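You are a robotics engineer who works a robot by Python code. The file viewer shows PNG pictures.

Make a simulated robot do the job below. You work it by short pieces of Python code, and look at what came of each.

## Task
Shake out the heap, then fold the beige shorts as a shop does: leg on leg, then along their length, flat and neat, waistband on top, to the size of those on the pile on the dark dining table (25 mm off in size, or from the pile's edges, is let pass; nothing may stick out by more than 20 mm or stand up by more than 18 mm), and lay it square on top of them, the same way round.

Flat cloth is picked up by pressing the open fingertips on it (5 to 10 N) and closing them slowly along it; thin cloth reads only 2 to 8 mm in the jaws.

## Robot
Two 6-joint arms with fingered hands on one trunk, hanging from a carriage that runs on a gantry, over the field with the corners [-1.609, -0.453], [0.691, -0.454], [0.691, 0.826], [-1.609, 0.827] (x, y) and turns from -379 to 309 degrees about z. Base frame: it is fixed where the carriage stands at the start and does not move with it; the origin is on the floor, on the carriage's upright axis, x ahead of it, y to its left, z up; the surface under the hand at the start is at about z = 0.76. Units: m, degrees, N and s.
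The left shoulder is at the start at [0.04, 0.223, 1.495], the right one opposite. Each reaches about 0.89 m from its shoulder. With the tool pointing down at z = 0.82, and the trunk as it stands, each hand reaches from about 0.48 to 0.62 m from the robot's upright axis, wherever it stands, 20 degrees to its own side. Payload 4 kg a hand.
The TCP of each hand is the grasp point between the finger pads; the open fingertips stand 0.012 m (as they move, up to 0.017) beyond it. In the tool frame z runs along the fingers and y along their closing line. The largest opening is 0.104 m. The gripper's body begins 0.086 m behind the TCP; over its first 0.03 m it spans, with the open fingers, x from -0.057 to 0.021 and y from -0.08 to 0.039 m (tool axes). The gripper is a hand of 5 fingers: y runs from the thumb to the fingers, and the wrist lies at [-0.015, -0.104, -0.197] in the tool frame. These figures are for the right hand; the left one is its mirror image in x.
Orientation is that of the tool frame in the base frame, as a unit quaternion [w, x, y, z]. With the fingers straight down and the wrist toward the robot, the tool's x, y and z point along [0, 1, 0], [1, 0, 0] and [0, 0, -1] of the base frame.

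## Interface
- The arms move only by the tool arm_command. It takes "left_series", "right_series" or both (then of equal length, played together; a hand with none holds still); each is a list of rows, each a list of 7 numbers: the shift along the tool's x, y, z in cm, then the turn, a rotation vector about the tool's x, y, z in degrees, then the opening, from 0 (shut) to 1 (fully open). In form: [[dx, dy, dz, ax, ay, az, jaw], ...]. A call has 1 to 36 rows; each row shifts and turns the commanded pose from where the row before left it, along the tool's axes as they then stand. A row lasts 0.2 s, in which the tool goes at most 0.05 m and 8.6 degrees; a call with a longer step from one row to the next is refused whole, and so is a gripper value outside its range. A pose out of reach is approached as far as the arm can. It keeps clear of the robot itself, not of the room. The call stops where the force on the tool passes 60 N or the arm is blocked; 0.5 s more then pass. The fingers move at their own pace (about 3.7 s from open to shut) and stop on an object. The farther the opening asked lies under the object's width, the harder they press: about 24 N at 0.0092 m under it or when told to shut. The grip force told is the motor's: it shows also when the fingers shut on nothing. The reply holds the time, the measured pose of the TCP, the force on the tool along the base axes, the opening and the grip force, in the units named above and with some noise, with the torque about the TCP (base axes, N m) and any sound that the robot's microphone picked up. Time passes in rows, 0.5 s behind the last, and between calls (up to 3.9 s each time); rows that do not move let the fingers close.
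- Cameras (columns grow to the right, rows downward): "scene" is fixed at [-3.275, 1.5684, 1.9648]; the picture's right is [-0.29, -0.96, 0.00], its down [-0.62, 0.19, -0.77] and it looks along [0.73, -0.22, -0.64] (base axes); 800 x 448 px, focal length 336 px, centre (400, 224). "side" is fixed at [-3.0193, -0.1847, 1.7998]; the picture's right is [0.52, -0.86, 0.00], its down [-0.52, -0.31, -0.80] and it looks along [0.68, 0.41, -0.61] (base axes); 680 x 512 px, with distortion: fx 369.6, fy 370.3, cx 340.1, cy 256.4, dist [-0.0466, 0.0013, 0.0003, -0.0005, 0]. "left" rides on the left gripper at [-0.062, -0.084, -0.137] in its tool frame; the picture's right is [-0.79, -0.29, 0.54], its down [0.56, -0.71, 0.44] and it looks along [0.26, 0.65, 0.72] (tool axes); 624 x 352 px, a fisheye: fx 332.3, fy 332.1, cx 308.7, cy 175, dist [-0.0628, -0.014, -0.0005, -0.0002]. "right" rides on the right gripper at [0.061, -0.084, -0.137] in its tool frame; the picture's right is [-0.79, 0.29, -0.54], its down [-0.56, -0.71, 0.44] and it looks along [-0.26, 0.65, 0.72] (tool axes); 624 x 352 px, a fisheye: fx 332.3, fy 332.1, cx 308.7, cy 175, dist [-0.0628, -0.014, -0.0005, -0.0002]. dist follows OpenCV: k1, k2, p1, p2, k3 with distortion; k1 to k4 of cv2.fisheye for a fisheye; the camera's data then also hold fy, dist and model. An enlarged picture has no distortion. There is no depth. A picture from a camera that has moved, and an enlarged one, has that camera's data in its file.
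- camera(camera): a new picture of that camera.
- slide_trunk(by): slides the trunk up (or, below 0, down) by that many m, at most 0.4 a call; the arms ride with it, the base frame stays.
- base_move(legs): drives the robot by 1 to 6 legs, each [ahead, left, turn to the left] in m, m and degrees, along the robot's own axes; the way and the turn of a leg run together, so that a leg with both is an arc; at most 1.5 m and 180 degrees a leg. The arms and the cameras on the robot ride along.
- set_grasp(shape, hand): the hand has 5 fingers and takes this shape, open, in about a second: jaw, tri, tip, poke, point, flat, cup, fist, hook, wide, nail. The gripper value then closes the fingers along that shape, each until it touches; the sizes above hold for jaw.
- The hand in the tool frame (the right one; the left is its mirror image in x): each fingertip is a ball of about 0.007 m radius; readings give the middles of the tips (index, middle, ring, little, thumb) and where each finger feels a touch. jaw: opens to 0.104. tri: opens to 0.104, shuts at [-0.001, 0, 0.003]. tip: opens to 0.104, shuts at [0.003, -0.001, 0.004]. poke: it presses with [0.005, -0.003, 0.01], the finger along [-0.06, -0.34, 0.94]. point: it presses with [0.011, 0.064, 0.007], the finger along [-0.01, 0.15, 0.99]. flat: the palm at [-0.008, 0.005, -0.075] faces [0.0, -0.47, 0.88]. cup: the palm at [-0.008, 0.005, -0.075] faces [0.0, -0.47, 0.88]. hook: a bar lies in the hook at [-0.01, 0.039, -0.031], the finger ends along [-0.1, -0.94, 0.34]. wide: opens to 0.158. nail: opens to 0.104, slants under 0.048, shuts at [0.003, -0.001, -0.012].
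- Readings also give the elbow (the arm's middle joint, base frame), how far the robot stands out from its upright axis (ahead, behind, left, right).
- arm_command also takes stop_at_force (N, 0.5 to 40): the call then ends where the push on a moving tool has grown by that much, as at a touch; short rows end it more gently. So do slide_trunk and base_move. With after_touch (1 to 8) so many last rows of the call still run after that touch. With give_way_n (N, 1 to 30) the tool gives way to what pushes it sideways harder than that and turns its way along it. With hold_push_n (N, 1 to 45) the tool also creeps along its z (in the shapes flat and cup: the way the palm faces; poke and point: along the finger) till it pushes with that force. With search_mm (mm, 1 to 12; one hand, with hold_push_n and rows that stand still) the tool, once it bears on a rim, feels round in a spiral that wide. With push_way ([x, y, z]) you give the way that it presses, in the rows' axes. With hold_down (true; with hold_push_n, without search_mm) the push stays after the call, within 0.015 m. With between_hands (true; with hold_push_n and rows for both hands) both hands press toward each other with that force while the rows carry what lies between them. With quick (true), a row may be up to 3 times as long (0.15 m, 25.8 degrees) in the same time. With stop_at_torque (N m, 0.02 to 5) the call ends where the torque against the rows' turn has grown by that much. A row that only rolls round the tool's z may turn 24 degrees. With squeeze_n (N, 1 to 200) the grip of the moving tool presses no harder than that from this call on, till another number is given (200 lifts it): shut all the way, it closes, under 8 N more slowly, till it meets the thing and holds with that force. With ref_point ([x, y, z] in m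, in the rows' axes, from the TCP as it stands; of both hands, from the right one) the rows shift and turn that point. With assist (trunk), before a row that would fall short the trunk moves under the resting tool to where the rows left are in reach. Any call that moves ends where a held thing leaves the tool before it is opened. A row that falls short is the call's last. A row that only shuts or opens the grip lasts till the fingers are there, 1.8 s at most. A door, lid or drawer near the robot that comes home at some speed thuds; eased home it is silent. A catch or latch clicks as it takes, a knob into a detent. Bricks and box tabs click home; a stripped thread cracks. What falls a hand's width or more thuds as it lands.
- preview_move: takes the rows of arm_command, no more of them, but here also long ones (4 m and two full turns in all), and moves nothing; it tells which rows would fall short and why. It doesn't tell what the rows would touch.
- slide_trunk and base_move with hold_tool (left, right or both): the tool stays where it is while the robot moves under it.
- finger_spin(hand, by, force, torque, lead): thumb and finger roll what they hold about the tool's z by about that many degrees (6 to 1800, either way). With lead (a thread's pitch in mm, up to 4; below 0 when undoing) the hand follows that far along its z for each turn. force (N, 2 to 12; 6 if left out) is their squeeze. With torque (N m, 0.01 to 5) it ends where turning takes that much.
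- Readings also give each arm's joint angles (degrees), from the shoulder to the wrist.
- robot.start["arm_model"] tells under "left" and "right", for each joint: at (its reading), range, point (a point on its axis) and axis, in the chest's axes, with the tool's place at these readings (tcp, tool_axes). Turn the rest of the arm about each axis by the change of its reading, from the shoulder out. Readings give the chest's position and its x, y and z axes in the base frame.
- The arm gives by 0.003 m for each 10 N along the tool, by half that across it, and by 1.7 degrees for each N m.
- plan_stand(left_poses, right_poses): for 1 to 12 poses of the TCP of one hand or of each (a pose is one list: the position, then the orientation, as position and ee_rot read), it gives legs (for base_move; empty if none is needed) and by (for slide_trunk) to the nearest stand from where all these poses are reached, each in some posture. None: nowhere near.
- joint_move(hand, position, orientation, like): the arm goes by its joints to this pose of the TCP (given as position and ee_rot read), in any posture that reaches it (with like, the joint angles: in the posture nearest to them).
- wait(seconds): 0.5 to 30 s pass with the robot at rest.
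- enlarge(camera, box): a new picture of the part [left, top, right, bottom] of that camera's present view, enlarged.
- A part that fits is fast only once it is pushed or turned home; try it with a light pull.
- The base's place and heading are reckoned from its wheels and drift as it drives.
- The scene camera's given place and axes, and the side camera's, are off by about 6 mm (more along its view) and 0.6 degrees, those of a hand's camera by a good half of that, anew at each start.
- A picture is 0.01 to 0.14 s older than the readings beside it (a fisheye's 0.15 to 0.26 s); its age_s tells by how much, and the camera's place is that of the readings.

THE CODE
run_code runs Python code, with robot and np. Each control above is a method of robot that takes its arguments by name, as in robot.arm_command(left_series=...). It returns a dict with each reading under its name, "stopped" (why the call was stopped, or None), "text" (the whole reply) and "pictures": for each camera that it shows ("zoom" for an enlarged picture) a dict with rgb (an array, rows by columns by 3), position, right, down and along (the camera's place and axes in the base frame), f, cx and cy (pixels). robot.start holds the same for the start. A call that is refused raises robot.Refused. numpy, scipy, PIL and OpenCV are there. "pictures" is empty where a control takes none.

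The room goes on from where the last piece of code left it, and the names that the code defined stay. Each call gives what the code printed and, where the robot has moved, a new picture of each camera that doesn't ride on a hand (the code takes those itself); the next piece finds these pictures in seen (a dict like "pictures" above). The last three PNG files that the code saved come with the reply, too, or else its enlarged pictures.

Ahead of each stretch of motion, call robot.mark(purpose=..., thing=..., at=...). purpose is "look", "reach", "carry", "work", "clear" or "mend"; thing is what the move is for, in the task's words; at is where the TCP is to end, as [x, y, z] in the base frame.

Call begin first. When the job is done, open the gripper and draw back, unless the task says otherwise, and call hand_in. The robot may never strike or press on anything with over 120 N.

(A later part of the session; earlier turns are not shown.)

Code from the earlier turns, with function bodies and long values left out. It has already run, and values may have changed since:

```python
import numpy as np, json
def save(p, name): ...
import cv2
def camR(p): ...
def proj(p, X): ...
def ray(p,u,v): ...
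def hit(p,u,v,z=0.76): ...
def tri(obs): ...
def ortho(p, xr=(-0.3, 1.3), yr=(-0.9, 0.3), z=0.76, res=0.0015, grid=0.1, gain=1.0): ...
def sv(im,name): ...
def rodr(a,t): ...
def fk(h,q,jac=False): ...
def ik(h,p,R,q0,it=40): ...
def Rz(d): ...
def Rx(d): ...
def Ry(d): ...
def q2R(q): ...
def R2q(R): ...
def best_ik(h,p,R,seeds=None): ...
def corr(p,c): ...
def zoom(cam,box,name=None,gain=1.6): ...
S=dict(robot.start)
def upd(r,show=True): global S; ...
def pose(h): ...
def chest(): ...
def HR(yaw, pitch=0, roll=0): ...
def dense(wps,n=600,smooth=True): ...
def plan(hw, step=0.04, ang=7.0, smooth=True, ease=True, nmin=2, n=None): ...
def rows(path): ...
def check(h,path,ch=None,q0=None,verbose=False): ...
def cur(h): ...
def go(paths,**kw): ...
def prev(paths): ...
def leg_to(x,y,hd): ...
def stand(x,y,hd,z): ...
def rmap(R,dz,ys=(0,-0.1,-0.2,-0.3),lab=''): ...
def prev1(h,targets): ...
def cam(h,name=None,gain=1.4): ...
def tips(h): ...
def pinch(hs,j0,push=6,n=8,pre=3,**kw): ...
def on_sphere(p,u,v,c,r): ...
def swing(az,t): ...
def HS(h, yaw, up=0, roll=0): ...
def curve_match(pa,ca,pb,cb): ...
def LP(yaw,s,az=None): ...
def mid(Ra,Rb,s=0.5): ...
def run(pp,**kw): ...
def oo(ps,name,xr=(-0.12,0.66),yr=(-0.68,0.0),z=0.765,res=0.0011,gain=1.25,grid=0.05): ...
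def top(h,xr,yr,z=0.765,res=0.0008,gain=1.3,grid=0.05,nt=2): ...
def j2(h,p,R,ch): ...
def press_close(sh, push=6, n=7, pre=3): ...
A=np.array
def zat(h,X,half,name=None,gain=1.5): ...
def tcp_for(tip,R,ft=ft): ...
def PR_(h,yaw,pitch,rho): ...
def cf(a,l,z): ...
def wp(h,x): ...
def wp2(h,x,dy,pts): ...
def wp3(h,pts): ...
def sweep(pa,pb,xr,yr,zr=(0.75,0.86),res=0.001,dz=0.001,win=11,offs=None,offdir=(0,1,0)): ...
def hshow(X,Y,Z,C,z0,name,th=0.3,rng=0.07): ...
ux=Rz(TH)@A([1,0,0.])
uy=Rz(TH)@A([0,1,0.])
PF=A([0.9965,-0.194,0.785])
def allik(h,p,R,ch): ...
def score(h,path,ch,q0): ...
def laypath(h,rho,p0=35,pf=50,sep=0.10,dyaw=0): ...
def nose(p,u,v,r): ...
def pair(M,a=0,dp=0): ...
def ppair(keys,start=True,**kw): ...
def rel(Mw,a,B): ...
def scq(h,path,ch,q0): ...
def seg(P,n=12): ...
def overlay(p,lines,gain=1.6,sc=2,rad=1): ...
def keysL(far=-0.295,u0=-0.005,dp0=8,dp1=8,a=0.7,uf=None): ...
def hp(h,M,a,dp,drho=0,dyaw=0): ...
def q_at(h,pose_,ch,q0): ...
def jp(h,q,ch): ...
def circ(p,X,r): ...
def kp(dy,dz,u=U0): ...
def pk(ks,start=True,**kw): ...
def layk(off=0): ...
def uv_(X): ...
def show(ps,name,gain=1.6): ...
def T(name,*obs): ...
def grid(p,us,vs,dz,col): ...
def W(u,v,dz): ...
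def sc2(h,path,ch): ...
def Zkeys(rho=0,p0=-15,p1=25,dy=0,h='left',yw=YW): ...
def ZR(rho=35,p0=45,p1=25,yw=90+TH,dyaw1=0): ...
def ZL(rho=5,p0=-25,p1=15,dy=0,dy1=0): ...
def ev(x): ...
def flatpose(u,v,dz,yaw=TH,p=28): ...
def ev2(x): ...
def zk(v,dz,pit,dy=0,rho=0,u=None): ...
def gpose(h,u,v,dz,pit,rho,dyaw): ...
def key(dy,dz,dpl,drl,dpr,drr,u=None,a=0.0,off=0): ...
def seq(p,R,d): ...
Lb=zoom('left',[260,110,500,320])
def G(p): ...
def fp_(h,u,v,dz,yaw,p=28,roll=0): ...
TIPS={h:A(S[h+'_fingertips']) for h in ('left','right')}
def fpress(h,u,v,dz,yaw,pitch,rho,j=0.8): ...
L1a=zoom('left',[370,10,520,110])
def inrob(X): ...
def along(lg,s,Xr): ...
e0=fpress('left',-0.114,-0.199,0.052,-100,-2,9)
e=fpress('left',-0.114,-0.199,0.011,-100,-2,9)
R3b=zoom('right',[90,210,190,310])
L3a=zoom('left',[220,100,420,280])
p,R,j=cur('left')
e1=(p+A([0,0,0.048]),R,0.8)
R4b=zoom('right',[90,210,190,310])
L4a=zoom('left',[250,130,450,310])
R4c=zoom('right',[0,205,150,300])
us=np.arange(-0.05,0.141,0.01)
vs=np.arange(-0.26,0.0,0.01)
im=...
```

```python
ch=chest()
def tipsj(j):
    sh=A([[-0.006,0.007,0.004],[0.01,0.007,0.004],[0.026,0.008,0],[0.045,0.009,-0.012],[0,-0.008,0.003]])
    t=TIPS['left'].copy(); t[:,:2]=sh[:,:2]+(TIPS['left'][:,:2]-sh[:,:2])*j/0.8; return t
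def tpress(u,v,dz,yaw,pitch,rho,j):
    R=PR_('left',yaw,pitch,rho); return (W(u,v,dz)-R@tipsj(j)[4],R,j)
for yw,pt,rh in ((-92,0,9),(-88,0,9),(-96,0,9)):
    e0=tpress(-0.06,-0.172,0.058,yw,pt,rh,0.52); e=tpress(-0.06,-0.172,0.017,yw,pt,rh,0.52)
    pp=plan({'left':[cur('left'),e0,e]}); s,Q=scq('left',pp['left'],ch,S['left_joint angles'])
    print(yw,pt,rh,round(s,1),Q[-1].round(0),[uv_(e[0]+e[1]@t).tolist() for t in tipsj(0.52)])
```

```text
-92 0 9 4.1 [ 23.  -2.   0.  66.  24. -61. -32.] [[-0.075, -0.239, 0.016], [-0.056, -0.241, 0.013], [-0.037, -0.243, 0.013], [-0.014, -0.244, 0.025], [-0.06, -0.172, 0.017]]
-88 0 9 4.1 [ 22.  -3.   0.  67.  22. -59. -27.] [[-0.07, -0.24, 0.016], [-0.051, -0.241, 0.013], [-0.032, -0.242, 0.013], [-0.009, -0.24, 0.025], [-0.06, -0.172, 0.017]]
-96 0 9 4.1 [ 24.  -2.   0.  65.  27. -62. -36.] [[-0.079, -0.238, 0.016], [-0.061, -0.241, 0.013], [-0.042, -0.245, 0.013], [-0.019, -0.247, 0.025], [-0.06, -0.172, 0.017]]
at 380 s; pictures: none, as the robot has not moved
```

```python
e0=tpress(-0.06,-0.171,0.056,-88,0,9,0.5); e=tpress(-0.06,-0.171,0.015,-88,0,9,0.5)
robot.mark(purpose='work',thing='beige shorts: press the seam bulge and waistband flat',at=[float(x) for x in e[0]])
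r=run(plan({'left':[cur('left'),e0]},step=0.015,nmin=7))
r=run(plan({'left':[cur('left'),e]},step=0.005,ease=False),stop_at_force=12)
print([uv_(t) for t in tips('left')],S.get('left_touch'))
R5b=zoom('right',[90,210,190,310])
p,R,j=cur('left'); e1=(p+A([0,0,0.042]),R,0.5)
robot.mark(purpose='clear',thing='beige shorts',at=[float(x) for x in e1[0]])
r=run(plan({'left':[cur('left'),e1]},step=0.014))
R6b=zoom('right',[90,210,190,310])
sv(overlay(R5b,[],gain=1.6,sc=1.5),'a.png'); sv(overlay(R6b,[],gain=1.6,sc=1.5),'b.png')
```

```text
t 382.2 stopped None base [0.5345, 0.0404, -63.6] chest [0.5371, 0.0415, 1.3656]
  left [0.9471, -0.4014, 0.8433] F [0.1, -0.2, 0.2] w 0.0498 g 0.1 q [20.5, -3.0, 0.0, 76.1, 20.2, -66.1, -23.9] el [0.805, -0.037, 1.054]
  right [0.6576, -0.3339, 0.8837] F [-0.9, -0.6, 1.1] w 0.0836 g 0.0 q [-27.5, -5.0, 0.0, 100.4, 137.1, -26.8, -114.5] el [0.324, 0.038, 1.048]
t 384.7 stopped stopped in row 9 (left hand): the force on the tool changed by as much as was asked; the commanded pose now lies on the row's line, as far along as the tool got base [0.5345, 0.0404, -63.6] chest [0.5373, 0.0414, 1.3655]
  left [0.9478, -0.4028, 0.811] F [-0.7, 1.9, 5.5] w 0.053 g 0.0 q [21.3, -3.0, 0.0, 69.2, 20.9, -60.1, -26.4] el [0.806, -0.041, 1.056]
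  right [0.6577, -0.3341, 0.8836] F [-0.6, -0.8, 1.2] w 0.0836 g 0.1 q [-27.5, -5.0, 0.0, 100.4, 137.1, -26.8, -114.5] el [0.324, 0.038, 1.047]
[array([-0.068, -0.238,  0.023]), array([-0.05 , -0.239,  0.021]), array([-0.03 , -0.239,  0.022]), array([-0.008, -0.24 ,  0.031]), array([-0.059, -0.171,  0.023])] [[-0.0112, 0.0209, 0.0116], [0.0058, 0.0216, 0.0124], None, None, None]
t 386.4 stopped None base [0.5345, 0.0404, -63.6] chest [0.5371, 0.0414, 1.3656]
  left [0.9471, -0.401, 0.8514] F [0.3, -0.1, 0.1] w 0.0519 g 0.0 q [20.4, -3.4, 0.0, 77.7, 18.9, -67.5, -23.4] el [0.802, -0.038, 1.054]
  right [0.6575, -0.334, 0.8837] F [-0.7, -0.6, 1.2] w 0.0836 g 0.2 q [-27.5, -5.0, 0.0, 100.4, 137.1, -26.8, -114.5] el [0.324, 0.038, 1.048]
at 386 s; pictures: scene, side, a.png, b.png
```

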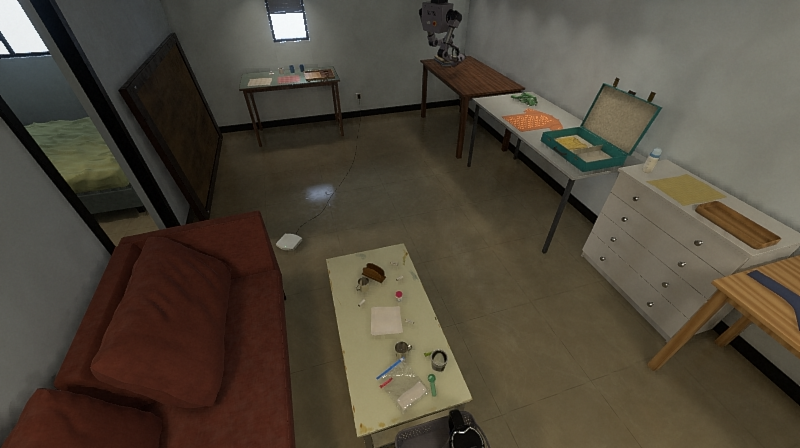

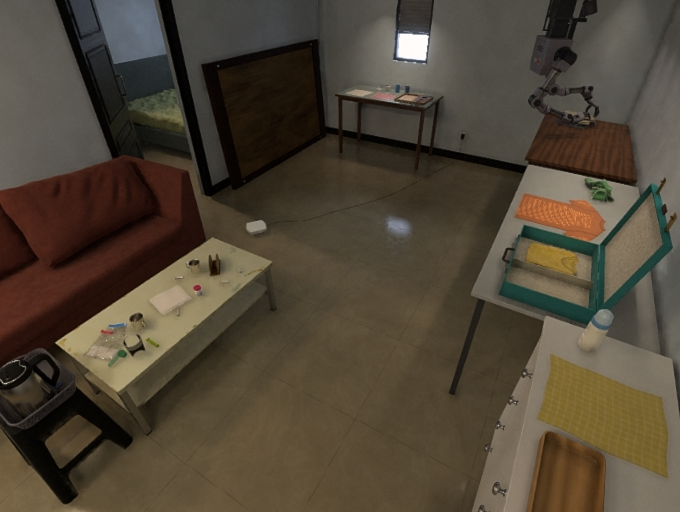

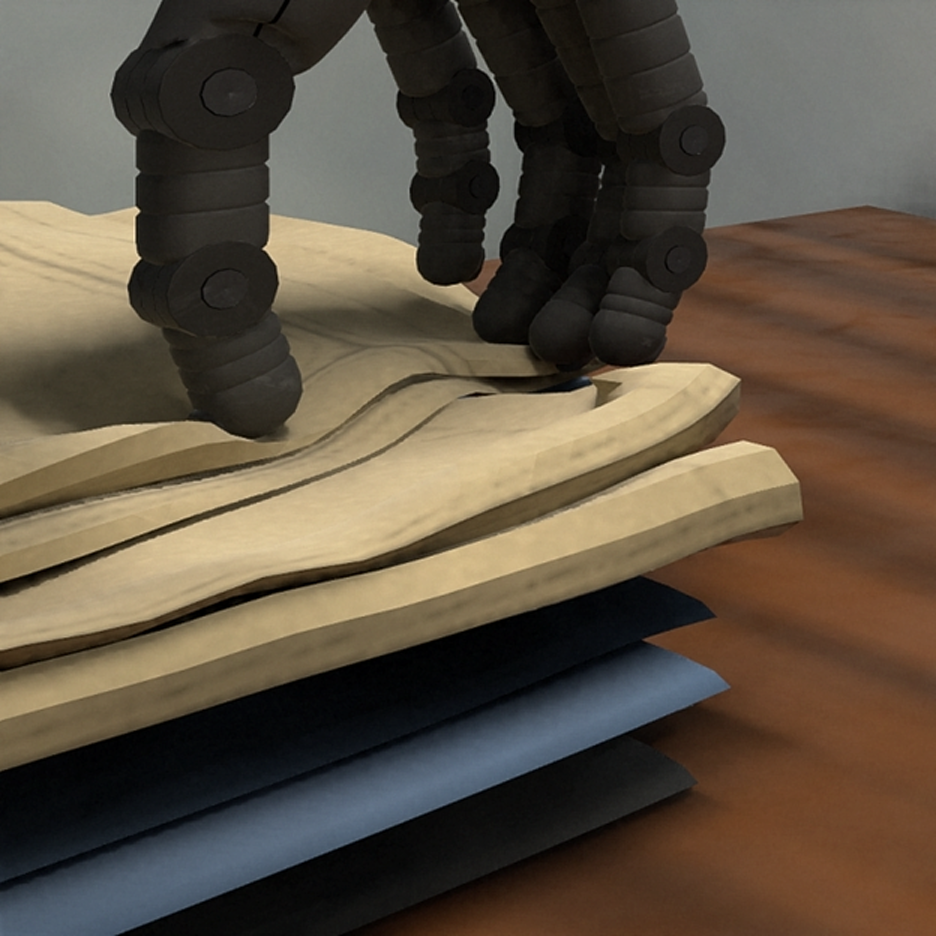

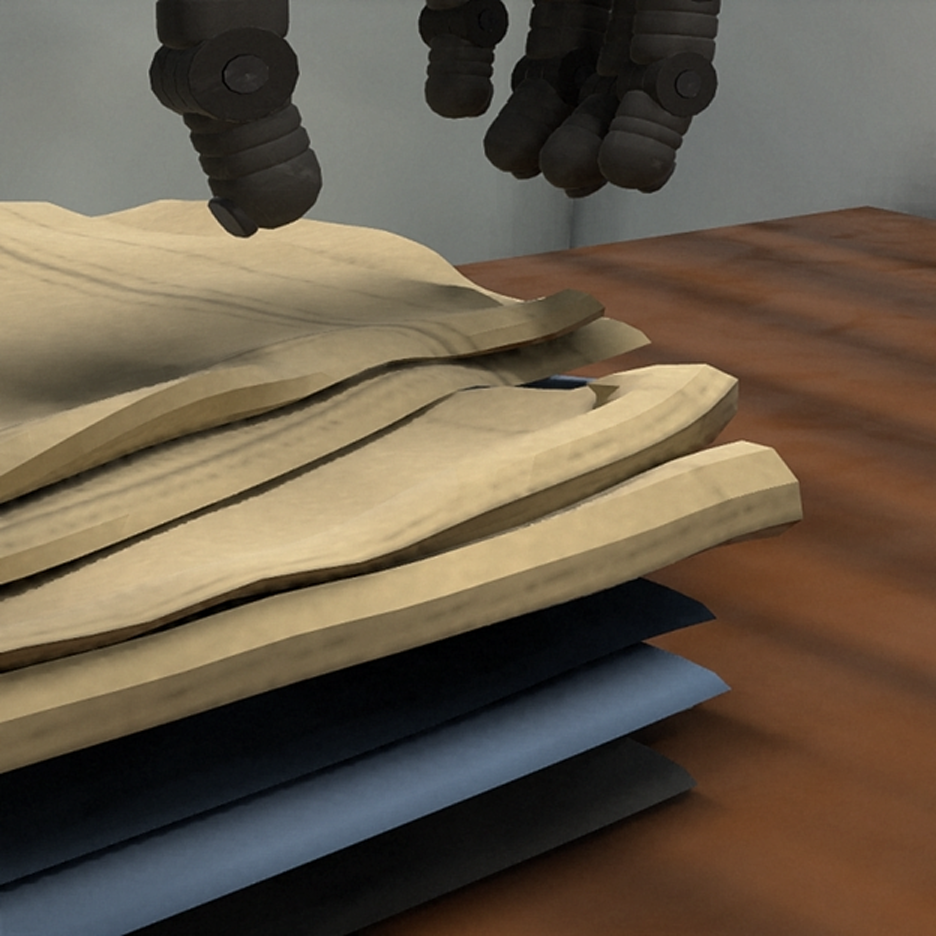

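```python
e0=fpress('left',-0.108,-0.028,0.058,-90,8,9); e=fpress('left',-0.108,-0.028,0.016,-90,8,9)
p,R,j=cur('left')
m=((p+e0[0])/2+A([0,0,0.016]),mid(R,e0[1]),0.7)
pp=plan({'left':[cur('left'),m,e0]},step=0.035)
s,Q=scq('left',pp['left']+[e],chest(),S['left_joint angles']); print(s,Q[-1].round(0),min(uv_(p_+R_@tipsj(j_)[4])[2] for p_,R_,j_ in pp['left'][:-2]))
robot.mark(purpose='work',thing='beige shorts: press the second fold corner flat',at=[float(x) for x in e[0]])
r=run(pp)
R7=zoom('right',[0,230,110,330])
r=run(plan({'left':[cur('left'),e]},step=0.005,ease=False),stop_at_force=13)
print([uv_(t) for t in tips('left')])
R8=zoom('right',[0,230,110,330])
p,R,j=cur('left'); e1=(p+A([0,0,0.06]),R,0.8)
robot.mark(purpose='clear',thing='beige shorts',at=[float(x) for x in e1[0]])
r=run(plan({'left':[cur('left'),e1]},step=0.018))
R9=zoom('right',[0,230,110,330])
show([R7,R8,R9],'a.png',1.6)
L9=cam('left'); sv(overlay(L9,[],gain=1.4),'b.png')
```

```text
7.903374141699035 [-22.   7.   0. 112.  36. -53. -31.] 0.059
t 388.6 stopped None base [0.5345, 0.0404, -63.6] chest [0.5371, 0.0413, 1.3656]
  left [0.8811, -0.1791, 0.8422] F [0.3, -0.3, 0.0] w 0.0817 g 0.1 q [-22.9, 8.1, 0.0, 119.8, 34.0, -58.3, -26.0] el [0.752, 0.219, 1.04]
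  right [0.6575, -0.3342, 0.8837] F [-0.7, -0.8, 0.9] w 0.0836 g 0.1 q [-27.5, -5.0, 0.0, 100.4, 137.1, -26.8, -114.5] el [0.324, 0.038, 1.048]
t 390.9 stopped None base [0.5345, 0.0405, -63.6] chest [0.5374, 0.0416, 1.3658]
  left [0.8813, -0.1799, 0.8037] F [-0.8, 3.2, 11.7] w 0.0814 g 0.0 q [-22.0, 7.5, 0.0, 112.3, 37.2, -52.6, -31.4] el [0.751, 0.214, 1.038]
  right [0.6579, -0.3337, 0.8835] F [-0.9, -0.8, 0.8] w 0.0836 g 0.1 q [-27.5, -5.0, 0.0, 100.3, 137.2, -26.8, -114.6] el [0.324, 0.038, 1.048]
[array([-0.127, -0.027,  0.024]), array([-0.107, -0.028,  0.021]), array([-0.086, -0.03 ,  0.021]), array([-0.062, -0.028,  0.031]), array([-0.113,  0.069,  0.008])]
t 392.4 stopped None base [0.5345, 0.0404, -63.6] chest [0.5372, 0.0414, 1.3656]
  left [0.8809, -0.1795, 0.8591] F [0.6, -0.3, 0.3] w 0.0822 g 0.0 q [-22.8, 8.7, 0.0, 122.6, 33.8, -61.0, -23.5] el [0.756, 0.22, 1.04]
  right [0.6576, -0.334, 0.8837] F [-0.9, -0.6, 0.9] w 0.0836 g 0.0 q [-27.5, -5.0, 0.0, 100.4, 137.1, -26.8, -114.5] el [0.324, 0.038, 1.048]
at 392 s; pictures: scene, side, a.png, b.png
```

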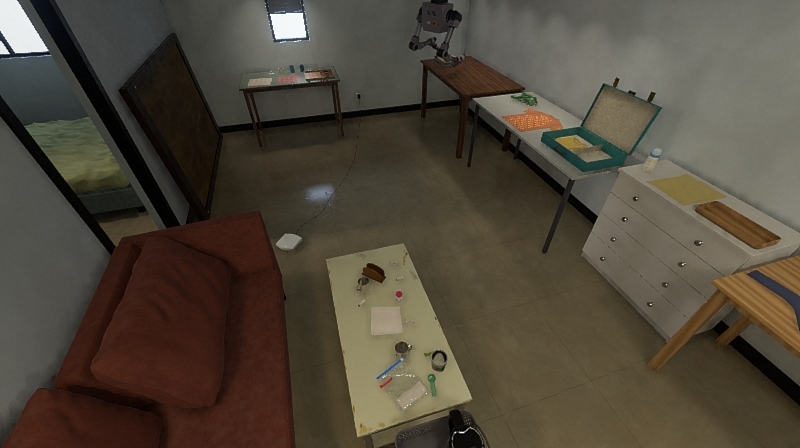

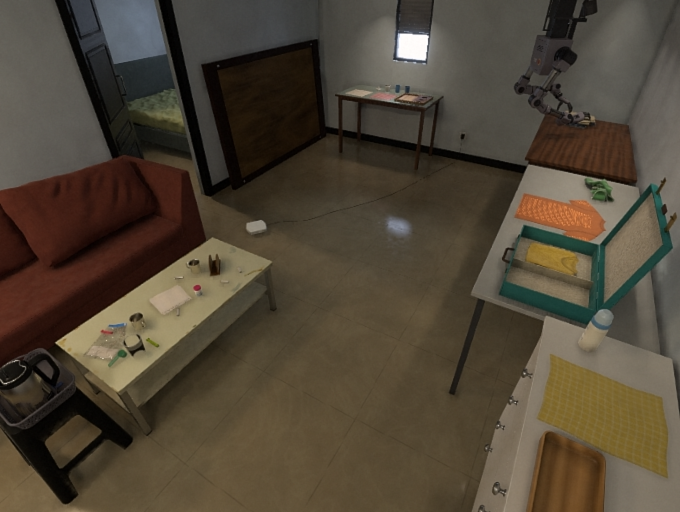

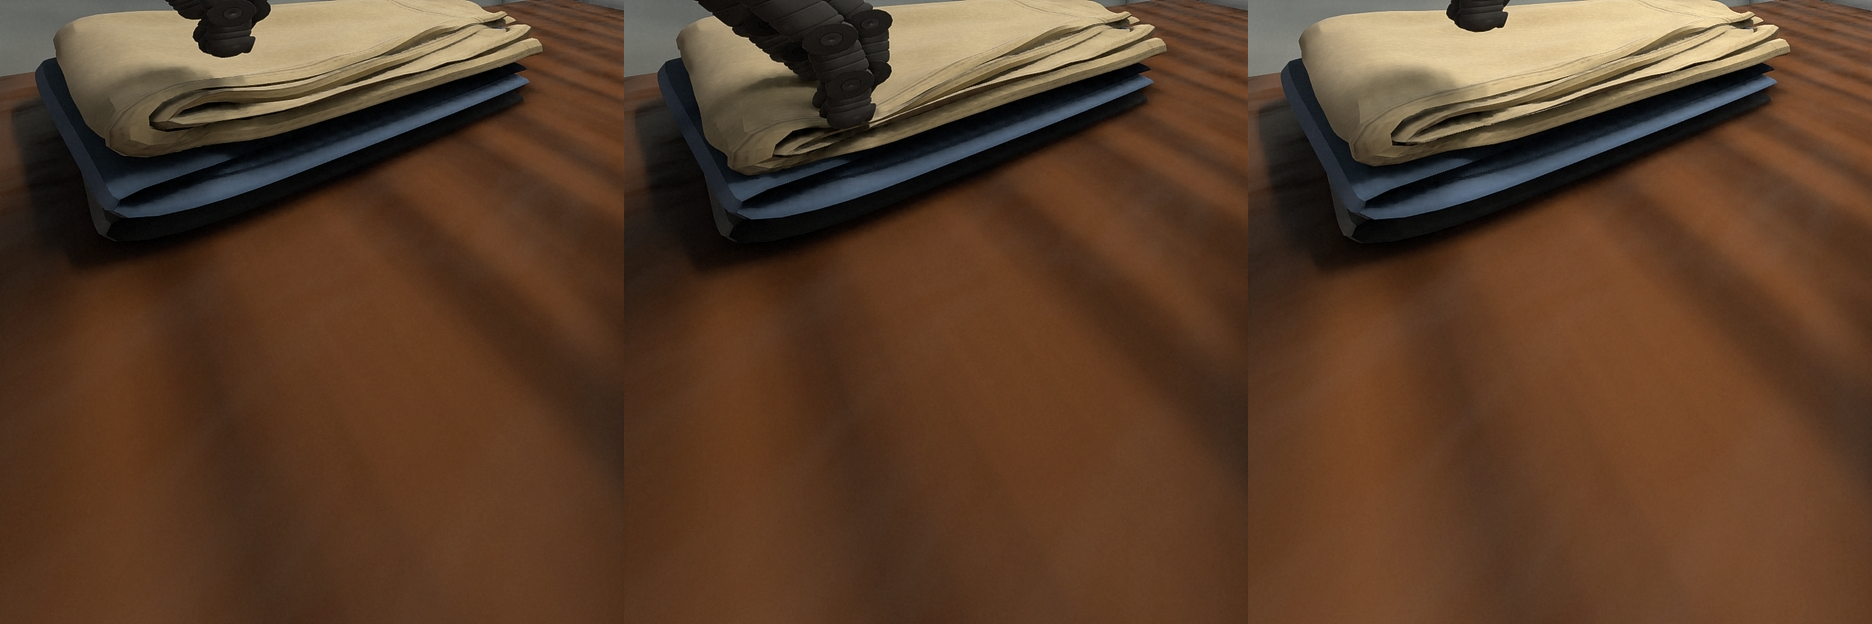

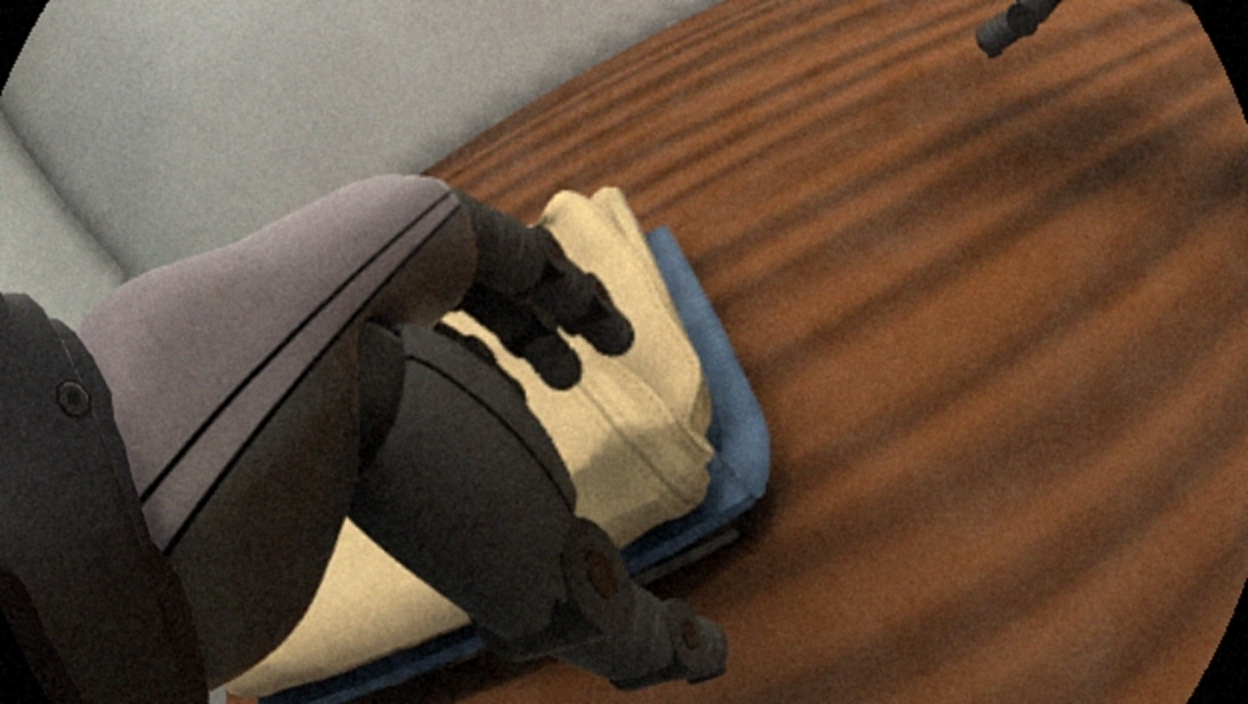

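```python
L9a=zoom('left',[270,160,400,290]); R9a=zoom('right',[0,250,60,310]); R9b=zoom('right',[0,200,180,300])
sv(overlay(L9a,[],gain=1.3,sc=1.5),'a.png'); sv(overlay(R9a,[],gain=1.6,sc=1.5),'b.png')
vs=np.arange(-0.26,0.001,0.01)
sv(overlay(R9b,[grid(R9b,[0.128],vs,0.03,(0,255,255)),grid(R9b,[0.128],vs,0.04,(255,0,255))],gain=1.5,sc=2,rad=2),'c.png')
```

```text
at 392 s; pictures: a.png, b.png, c.png
```

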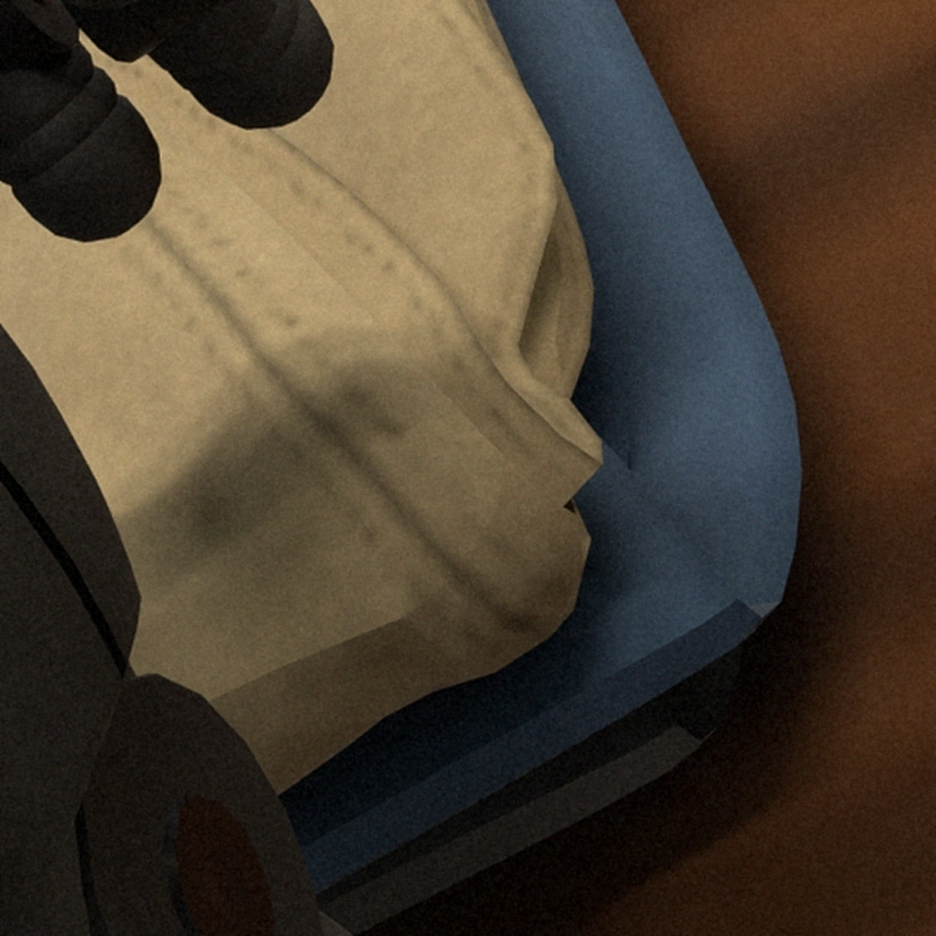

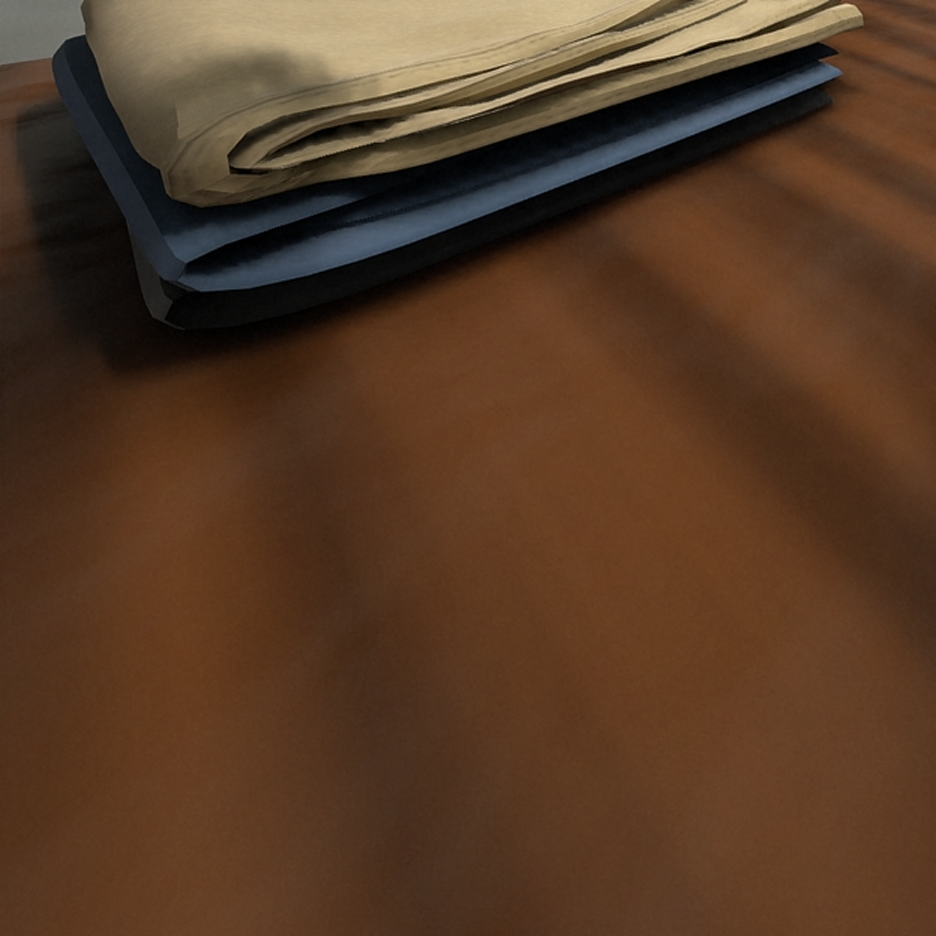

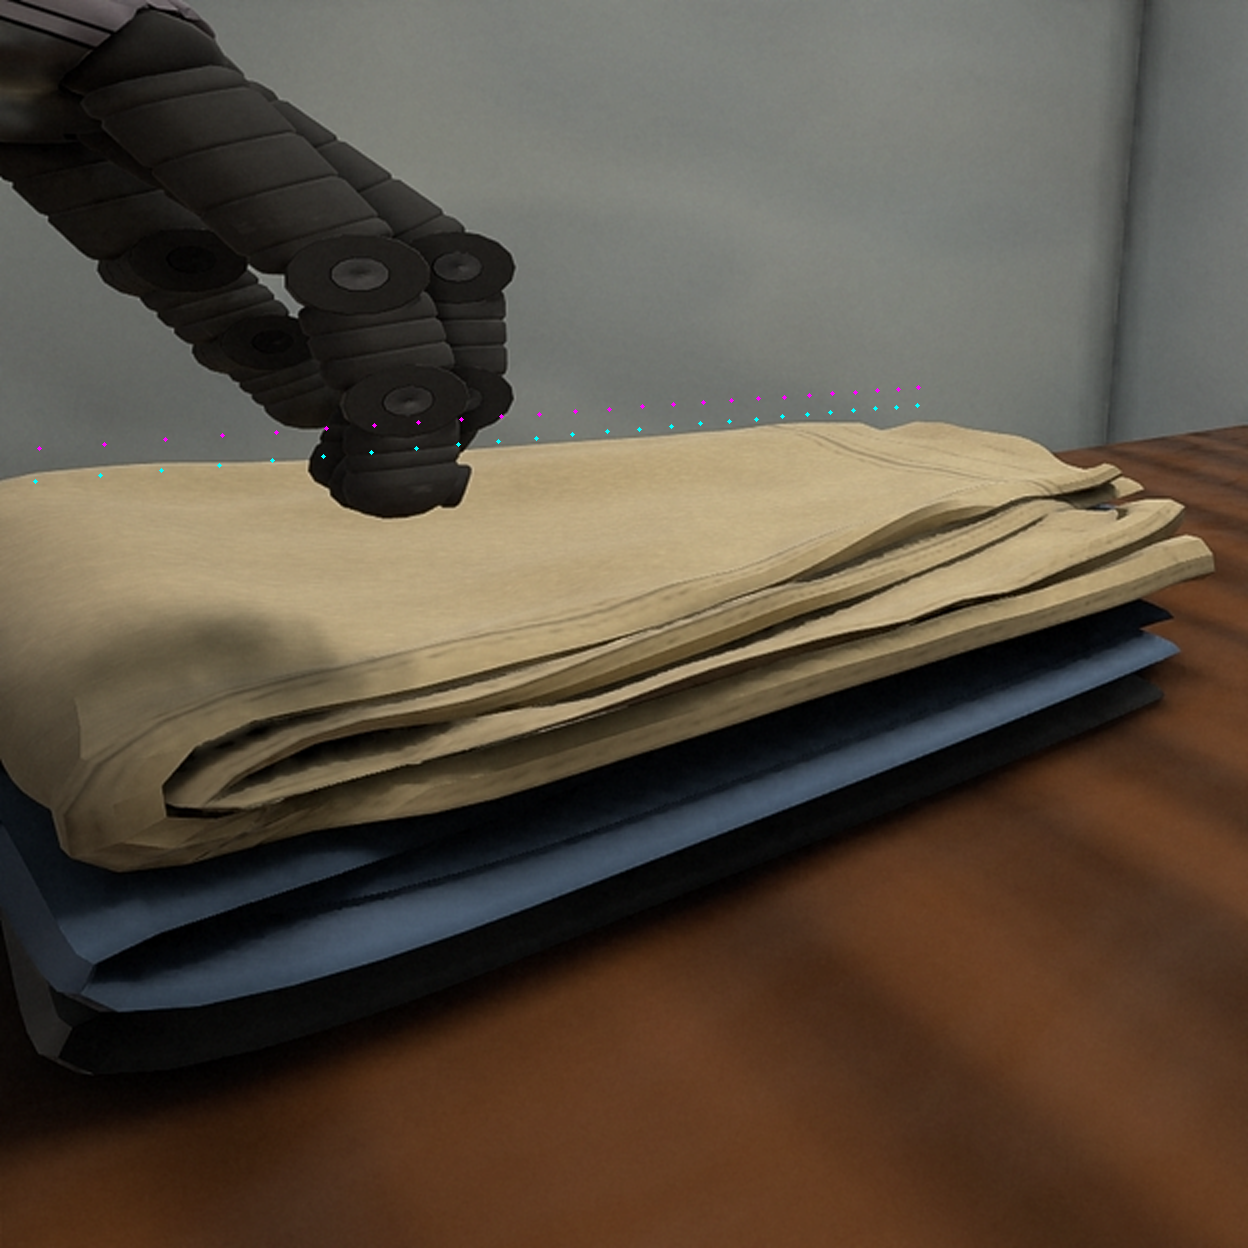

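```python
T('fold corner',(L9a,601/1.5,462/1.5),(R9b,165/2,785/2))
T('pile corner',(L9a,742/1.5,600/1.5),(R9b,95/2,965/2))
T('nose',(L9a,560/1.5,632/1.5),(R9b,66/2,848/2))
p,R,j=cur('left')
robot.mark(purpose='clear',thing='beige shorts',at=[float(x) for x in p+A([0,0,0.2])])
r=upd(robot.slide_trunk(by=0.2))
L10=cam('left'); R10=cam('right'); show([L10,R10],'a.png',1.4)
sd=zoom('side',[556,102,602,136]); sc_=zoom('scene',[432,48,466,70])
sv(np.clip(sd['rgb']*1.7,0,255).astype(np.uint8),'b.png'); sv(np.clip(sc_['rgb']*1.7,0,255).astype(np.uint8),'c.png')
```

```text
fold corner [-0.136 -0.009  0.024] [0.0004 0.0004]
pile corner [-0.14  -0.003 -0.001] [0.0002 0.0002]
nose [-0.123 -0.002  0.013] [0. 0.]
t 395.4 stopped None base [0.5345, 0.0404, -63.6] chest [0.5371, 0.0414, 1.5657]
  left [0.881, -0.18, 1.0584] F [0.5, -0.1, 0.1] w 0.0822 g 0.1 q [-22.7, 8.7, 0.0, 122.4, 33.8, -60.9, -23.6] el [0.756, 0.22, 1.24]
  right [0.6573, -0.3339, 1.0833] F [-0.7, -0.7, 0.9] w 0.0836 g 0.0 q [-27.5, -4.9, 0.0, 100.2, 137.3, -26.9, -114.7] el [0.323, 0.038, 1.248]
at 395 s; pictures: scene, side, a.png, b.png, c.png
```

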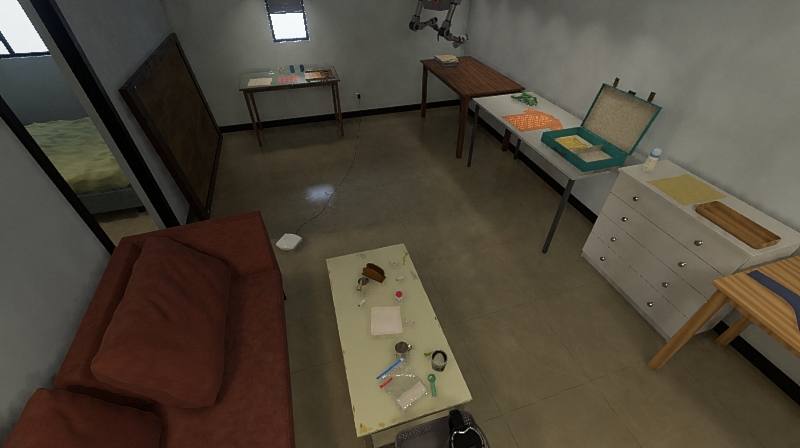

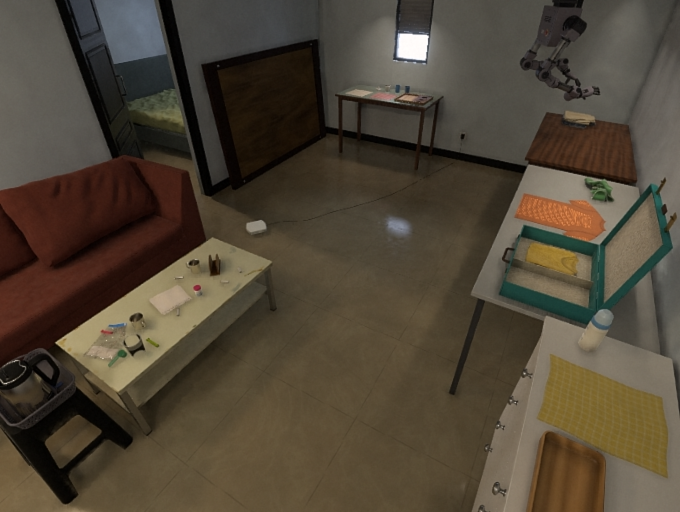

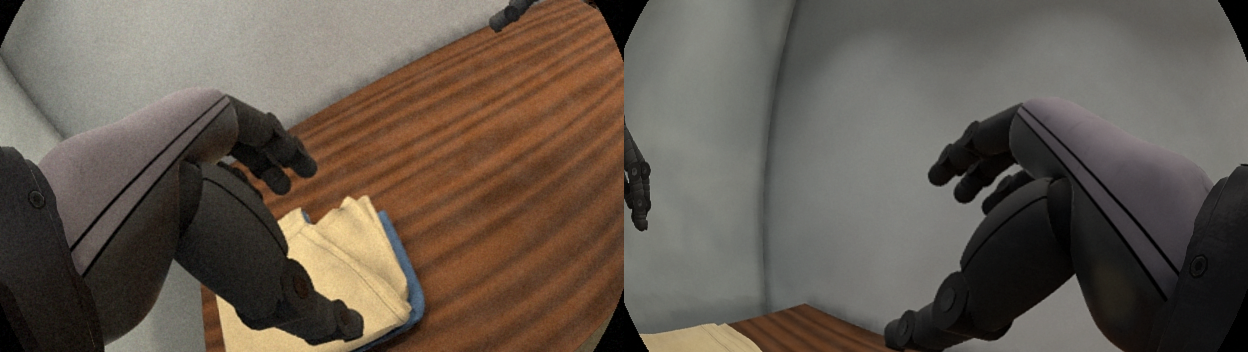

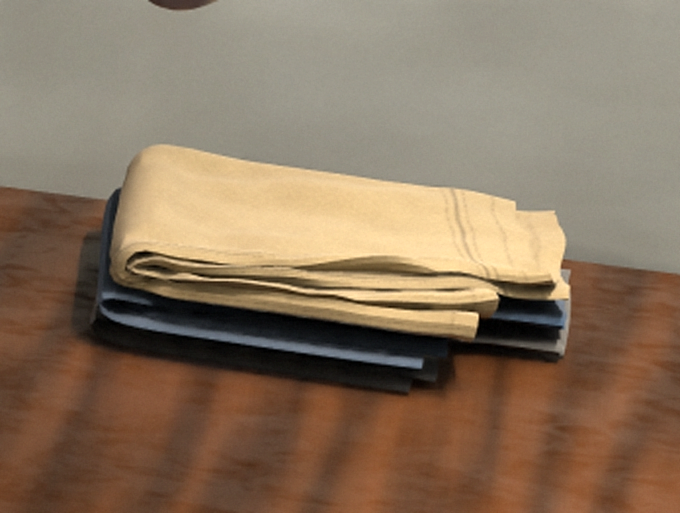

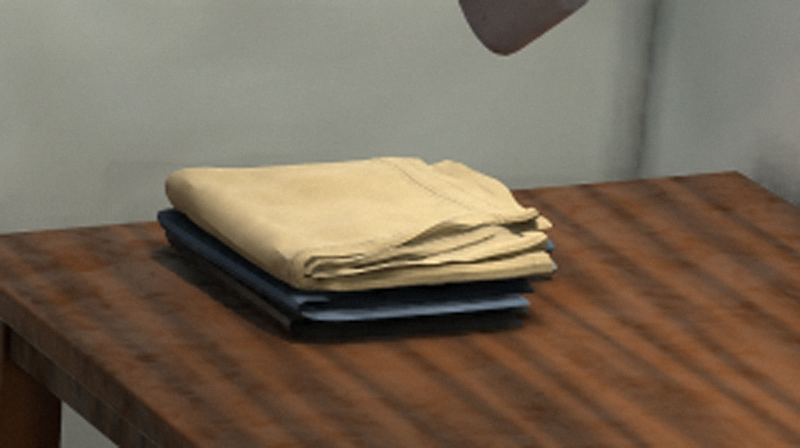

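```python
print(uv_(A(L10['position'])))
def topuv(ps,dz,ur=(-0.2,0.17),vr=(-0.3,0.04),res=0.0004,gain=1.3):
    us=np.arange(ur[1],ur[0],-res); vs=np.arange(vr[0],vr[1],res)
    U,V=np.meshgrid(us,vs); P=PF+U[...,None]*ux+V[...,None]*uy+A([0,0,dz])
    out=np.zeros(U.shape+(3,),np.uint8)
    for p in ps:
        w=proj(p,P).astype(np.float32); hh,ww=p['rgb'].shape[:2]
        ok=(w[...,0]>0)&(w[...,0]<ww-1)&(w[...,1]>0)&(w[...,1]<hh-1)
        im=cv2.remap(np.asarray(p['rgb']).astype(np.uint8),w[...,0],w[...,1],cv2.INTER_LINEAR); out[ok]=im[ok]
    im=np.clip(out*gain,0,255).astype(np.uint8); ov=im.copy()
    for u in np.arange(-0.2,0.2,0.02):
        c=int(round((ur[1]-u)/res)); cv2.line(ov,(c,0),(c,im.shape[0]),(0,255,255),1)
    for v in np.arange(-0.3,0.05,0.02):
        r_=int(round((v-vr[0])/res)); cv2.line(ov,(0,r_),(im.shape[1],r_),(0,255,255),1)
    im=cv2.addWeighted(im,0.8,ov,0.2,0)
    for u in np.arange(-0.2,0.2,0.04): cv2.putText(im,'%.2f'%u,(int(round((ur[1]-u)/res))+2,12),0,0.4,(255,255,0),1)
    for v in np.arange(-0.28,0.05,0.04): cv2.putText(im,'%.2f'%v,(2,int(round((v-vr[0])/res))-2),0,0.4,(255,255,0),1)
    return im
Z1=zoom('left',[270,180,440,352]); Z2=zoom('left',[190,250,300,352]); Z3=zoom('left',[330,185,410,265]); Z4=zoom('left',[360,260,440,345])
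sv(topuv([L10,Z1,Z2,Z3,Z4],0.018),'a.png'); sv(topuv([L10,Z1,Z2,Z3,Z4],-0.006),'b.png'); show([Z1,Z2],'c.png',1.3)
```

```text
[-0.148  0.125  0.404]
at 395 s; pictures: a.png, b.png, c.png
```

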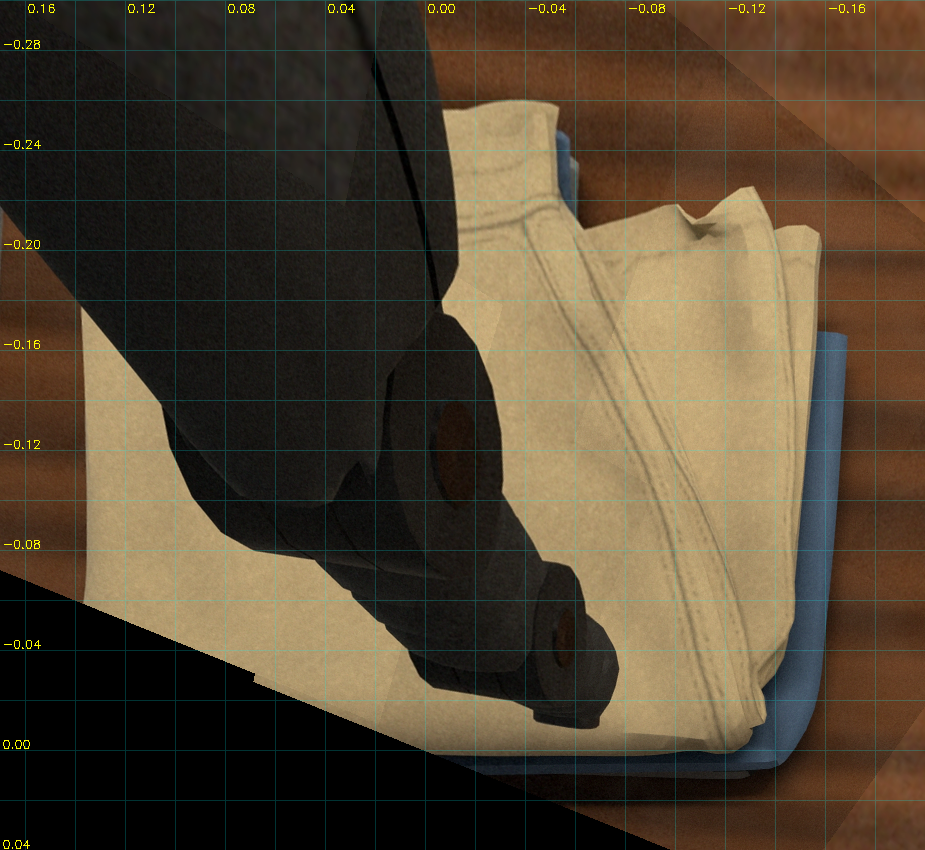

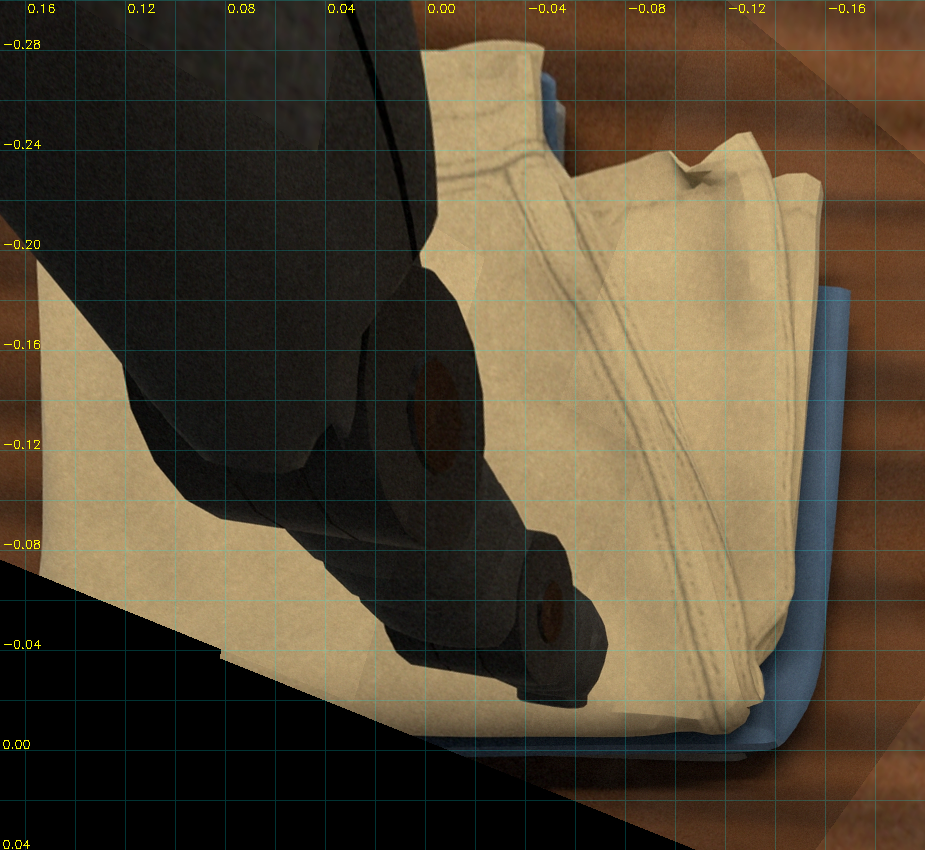

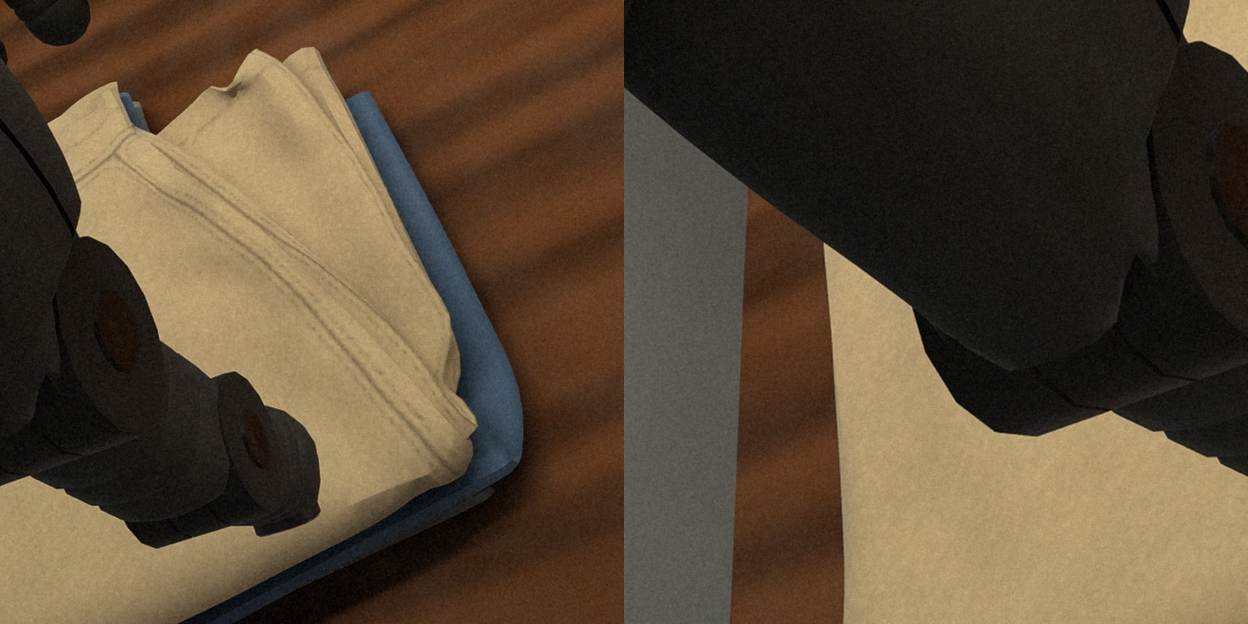

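```python
s1=zoom('side',[582,110,598,128]); s2=zoom('scene',[444,52,460,66]); Rz1=zoom('right',[20,305,150,352])
sv(np.clip(s1['rgb']*1.6,0,255).astype(np.uint8),'a.png'); sv(np.clip(s2['rgb']*1.6,0,255).astype(np.uint8),'b.png'); sv(overlay(Rz1,[],gain=1.5,sc=1.5),'c.png')
T('top layer corner',(sd,516,201),(sc_,418,158))
T('under layer corner',(sd,556,211),(sc_,447,160))
T('fold far top',(sd,160,144),(sc_,180,169))
```

```text
top layer corner [ 0.138 -0.233  0.023] [0.0005 0.0005]
under layer corner [ 0.133 -0.257  0.021] [0.0004 0.0004]
fold far top [ 0.129 -0.015  0.034] [0.0003 0.0003]
at 395 s; pictures: a.png, b.png, c.png
```

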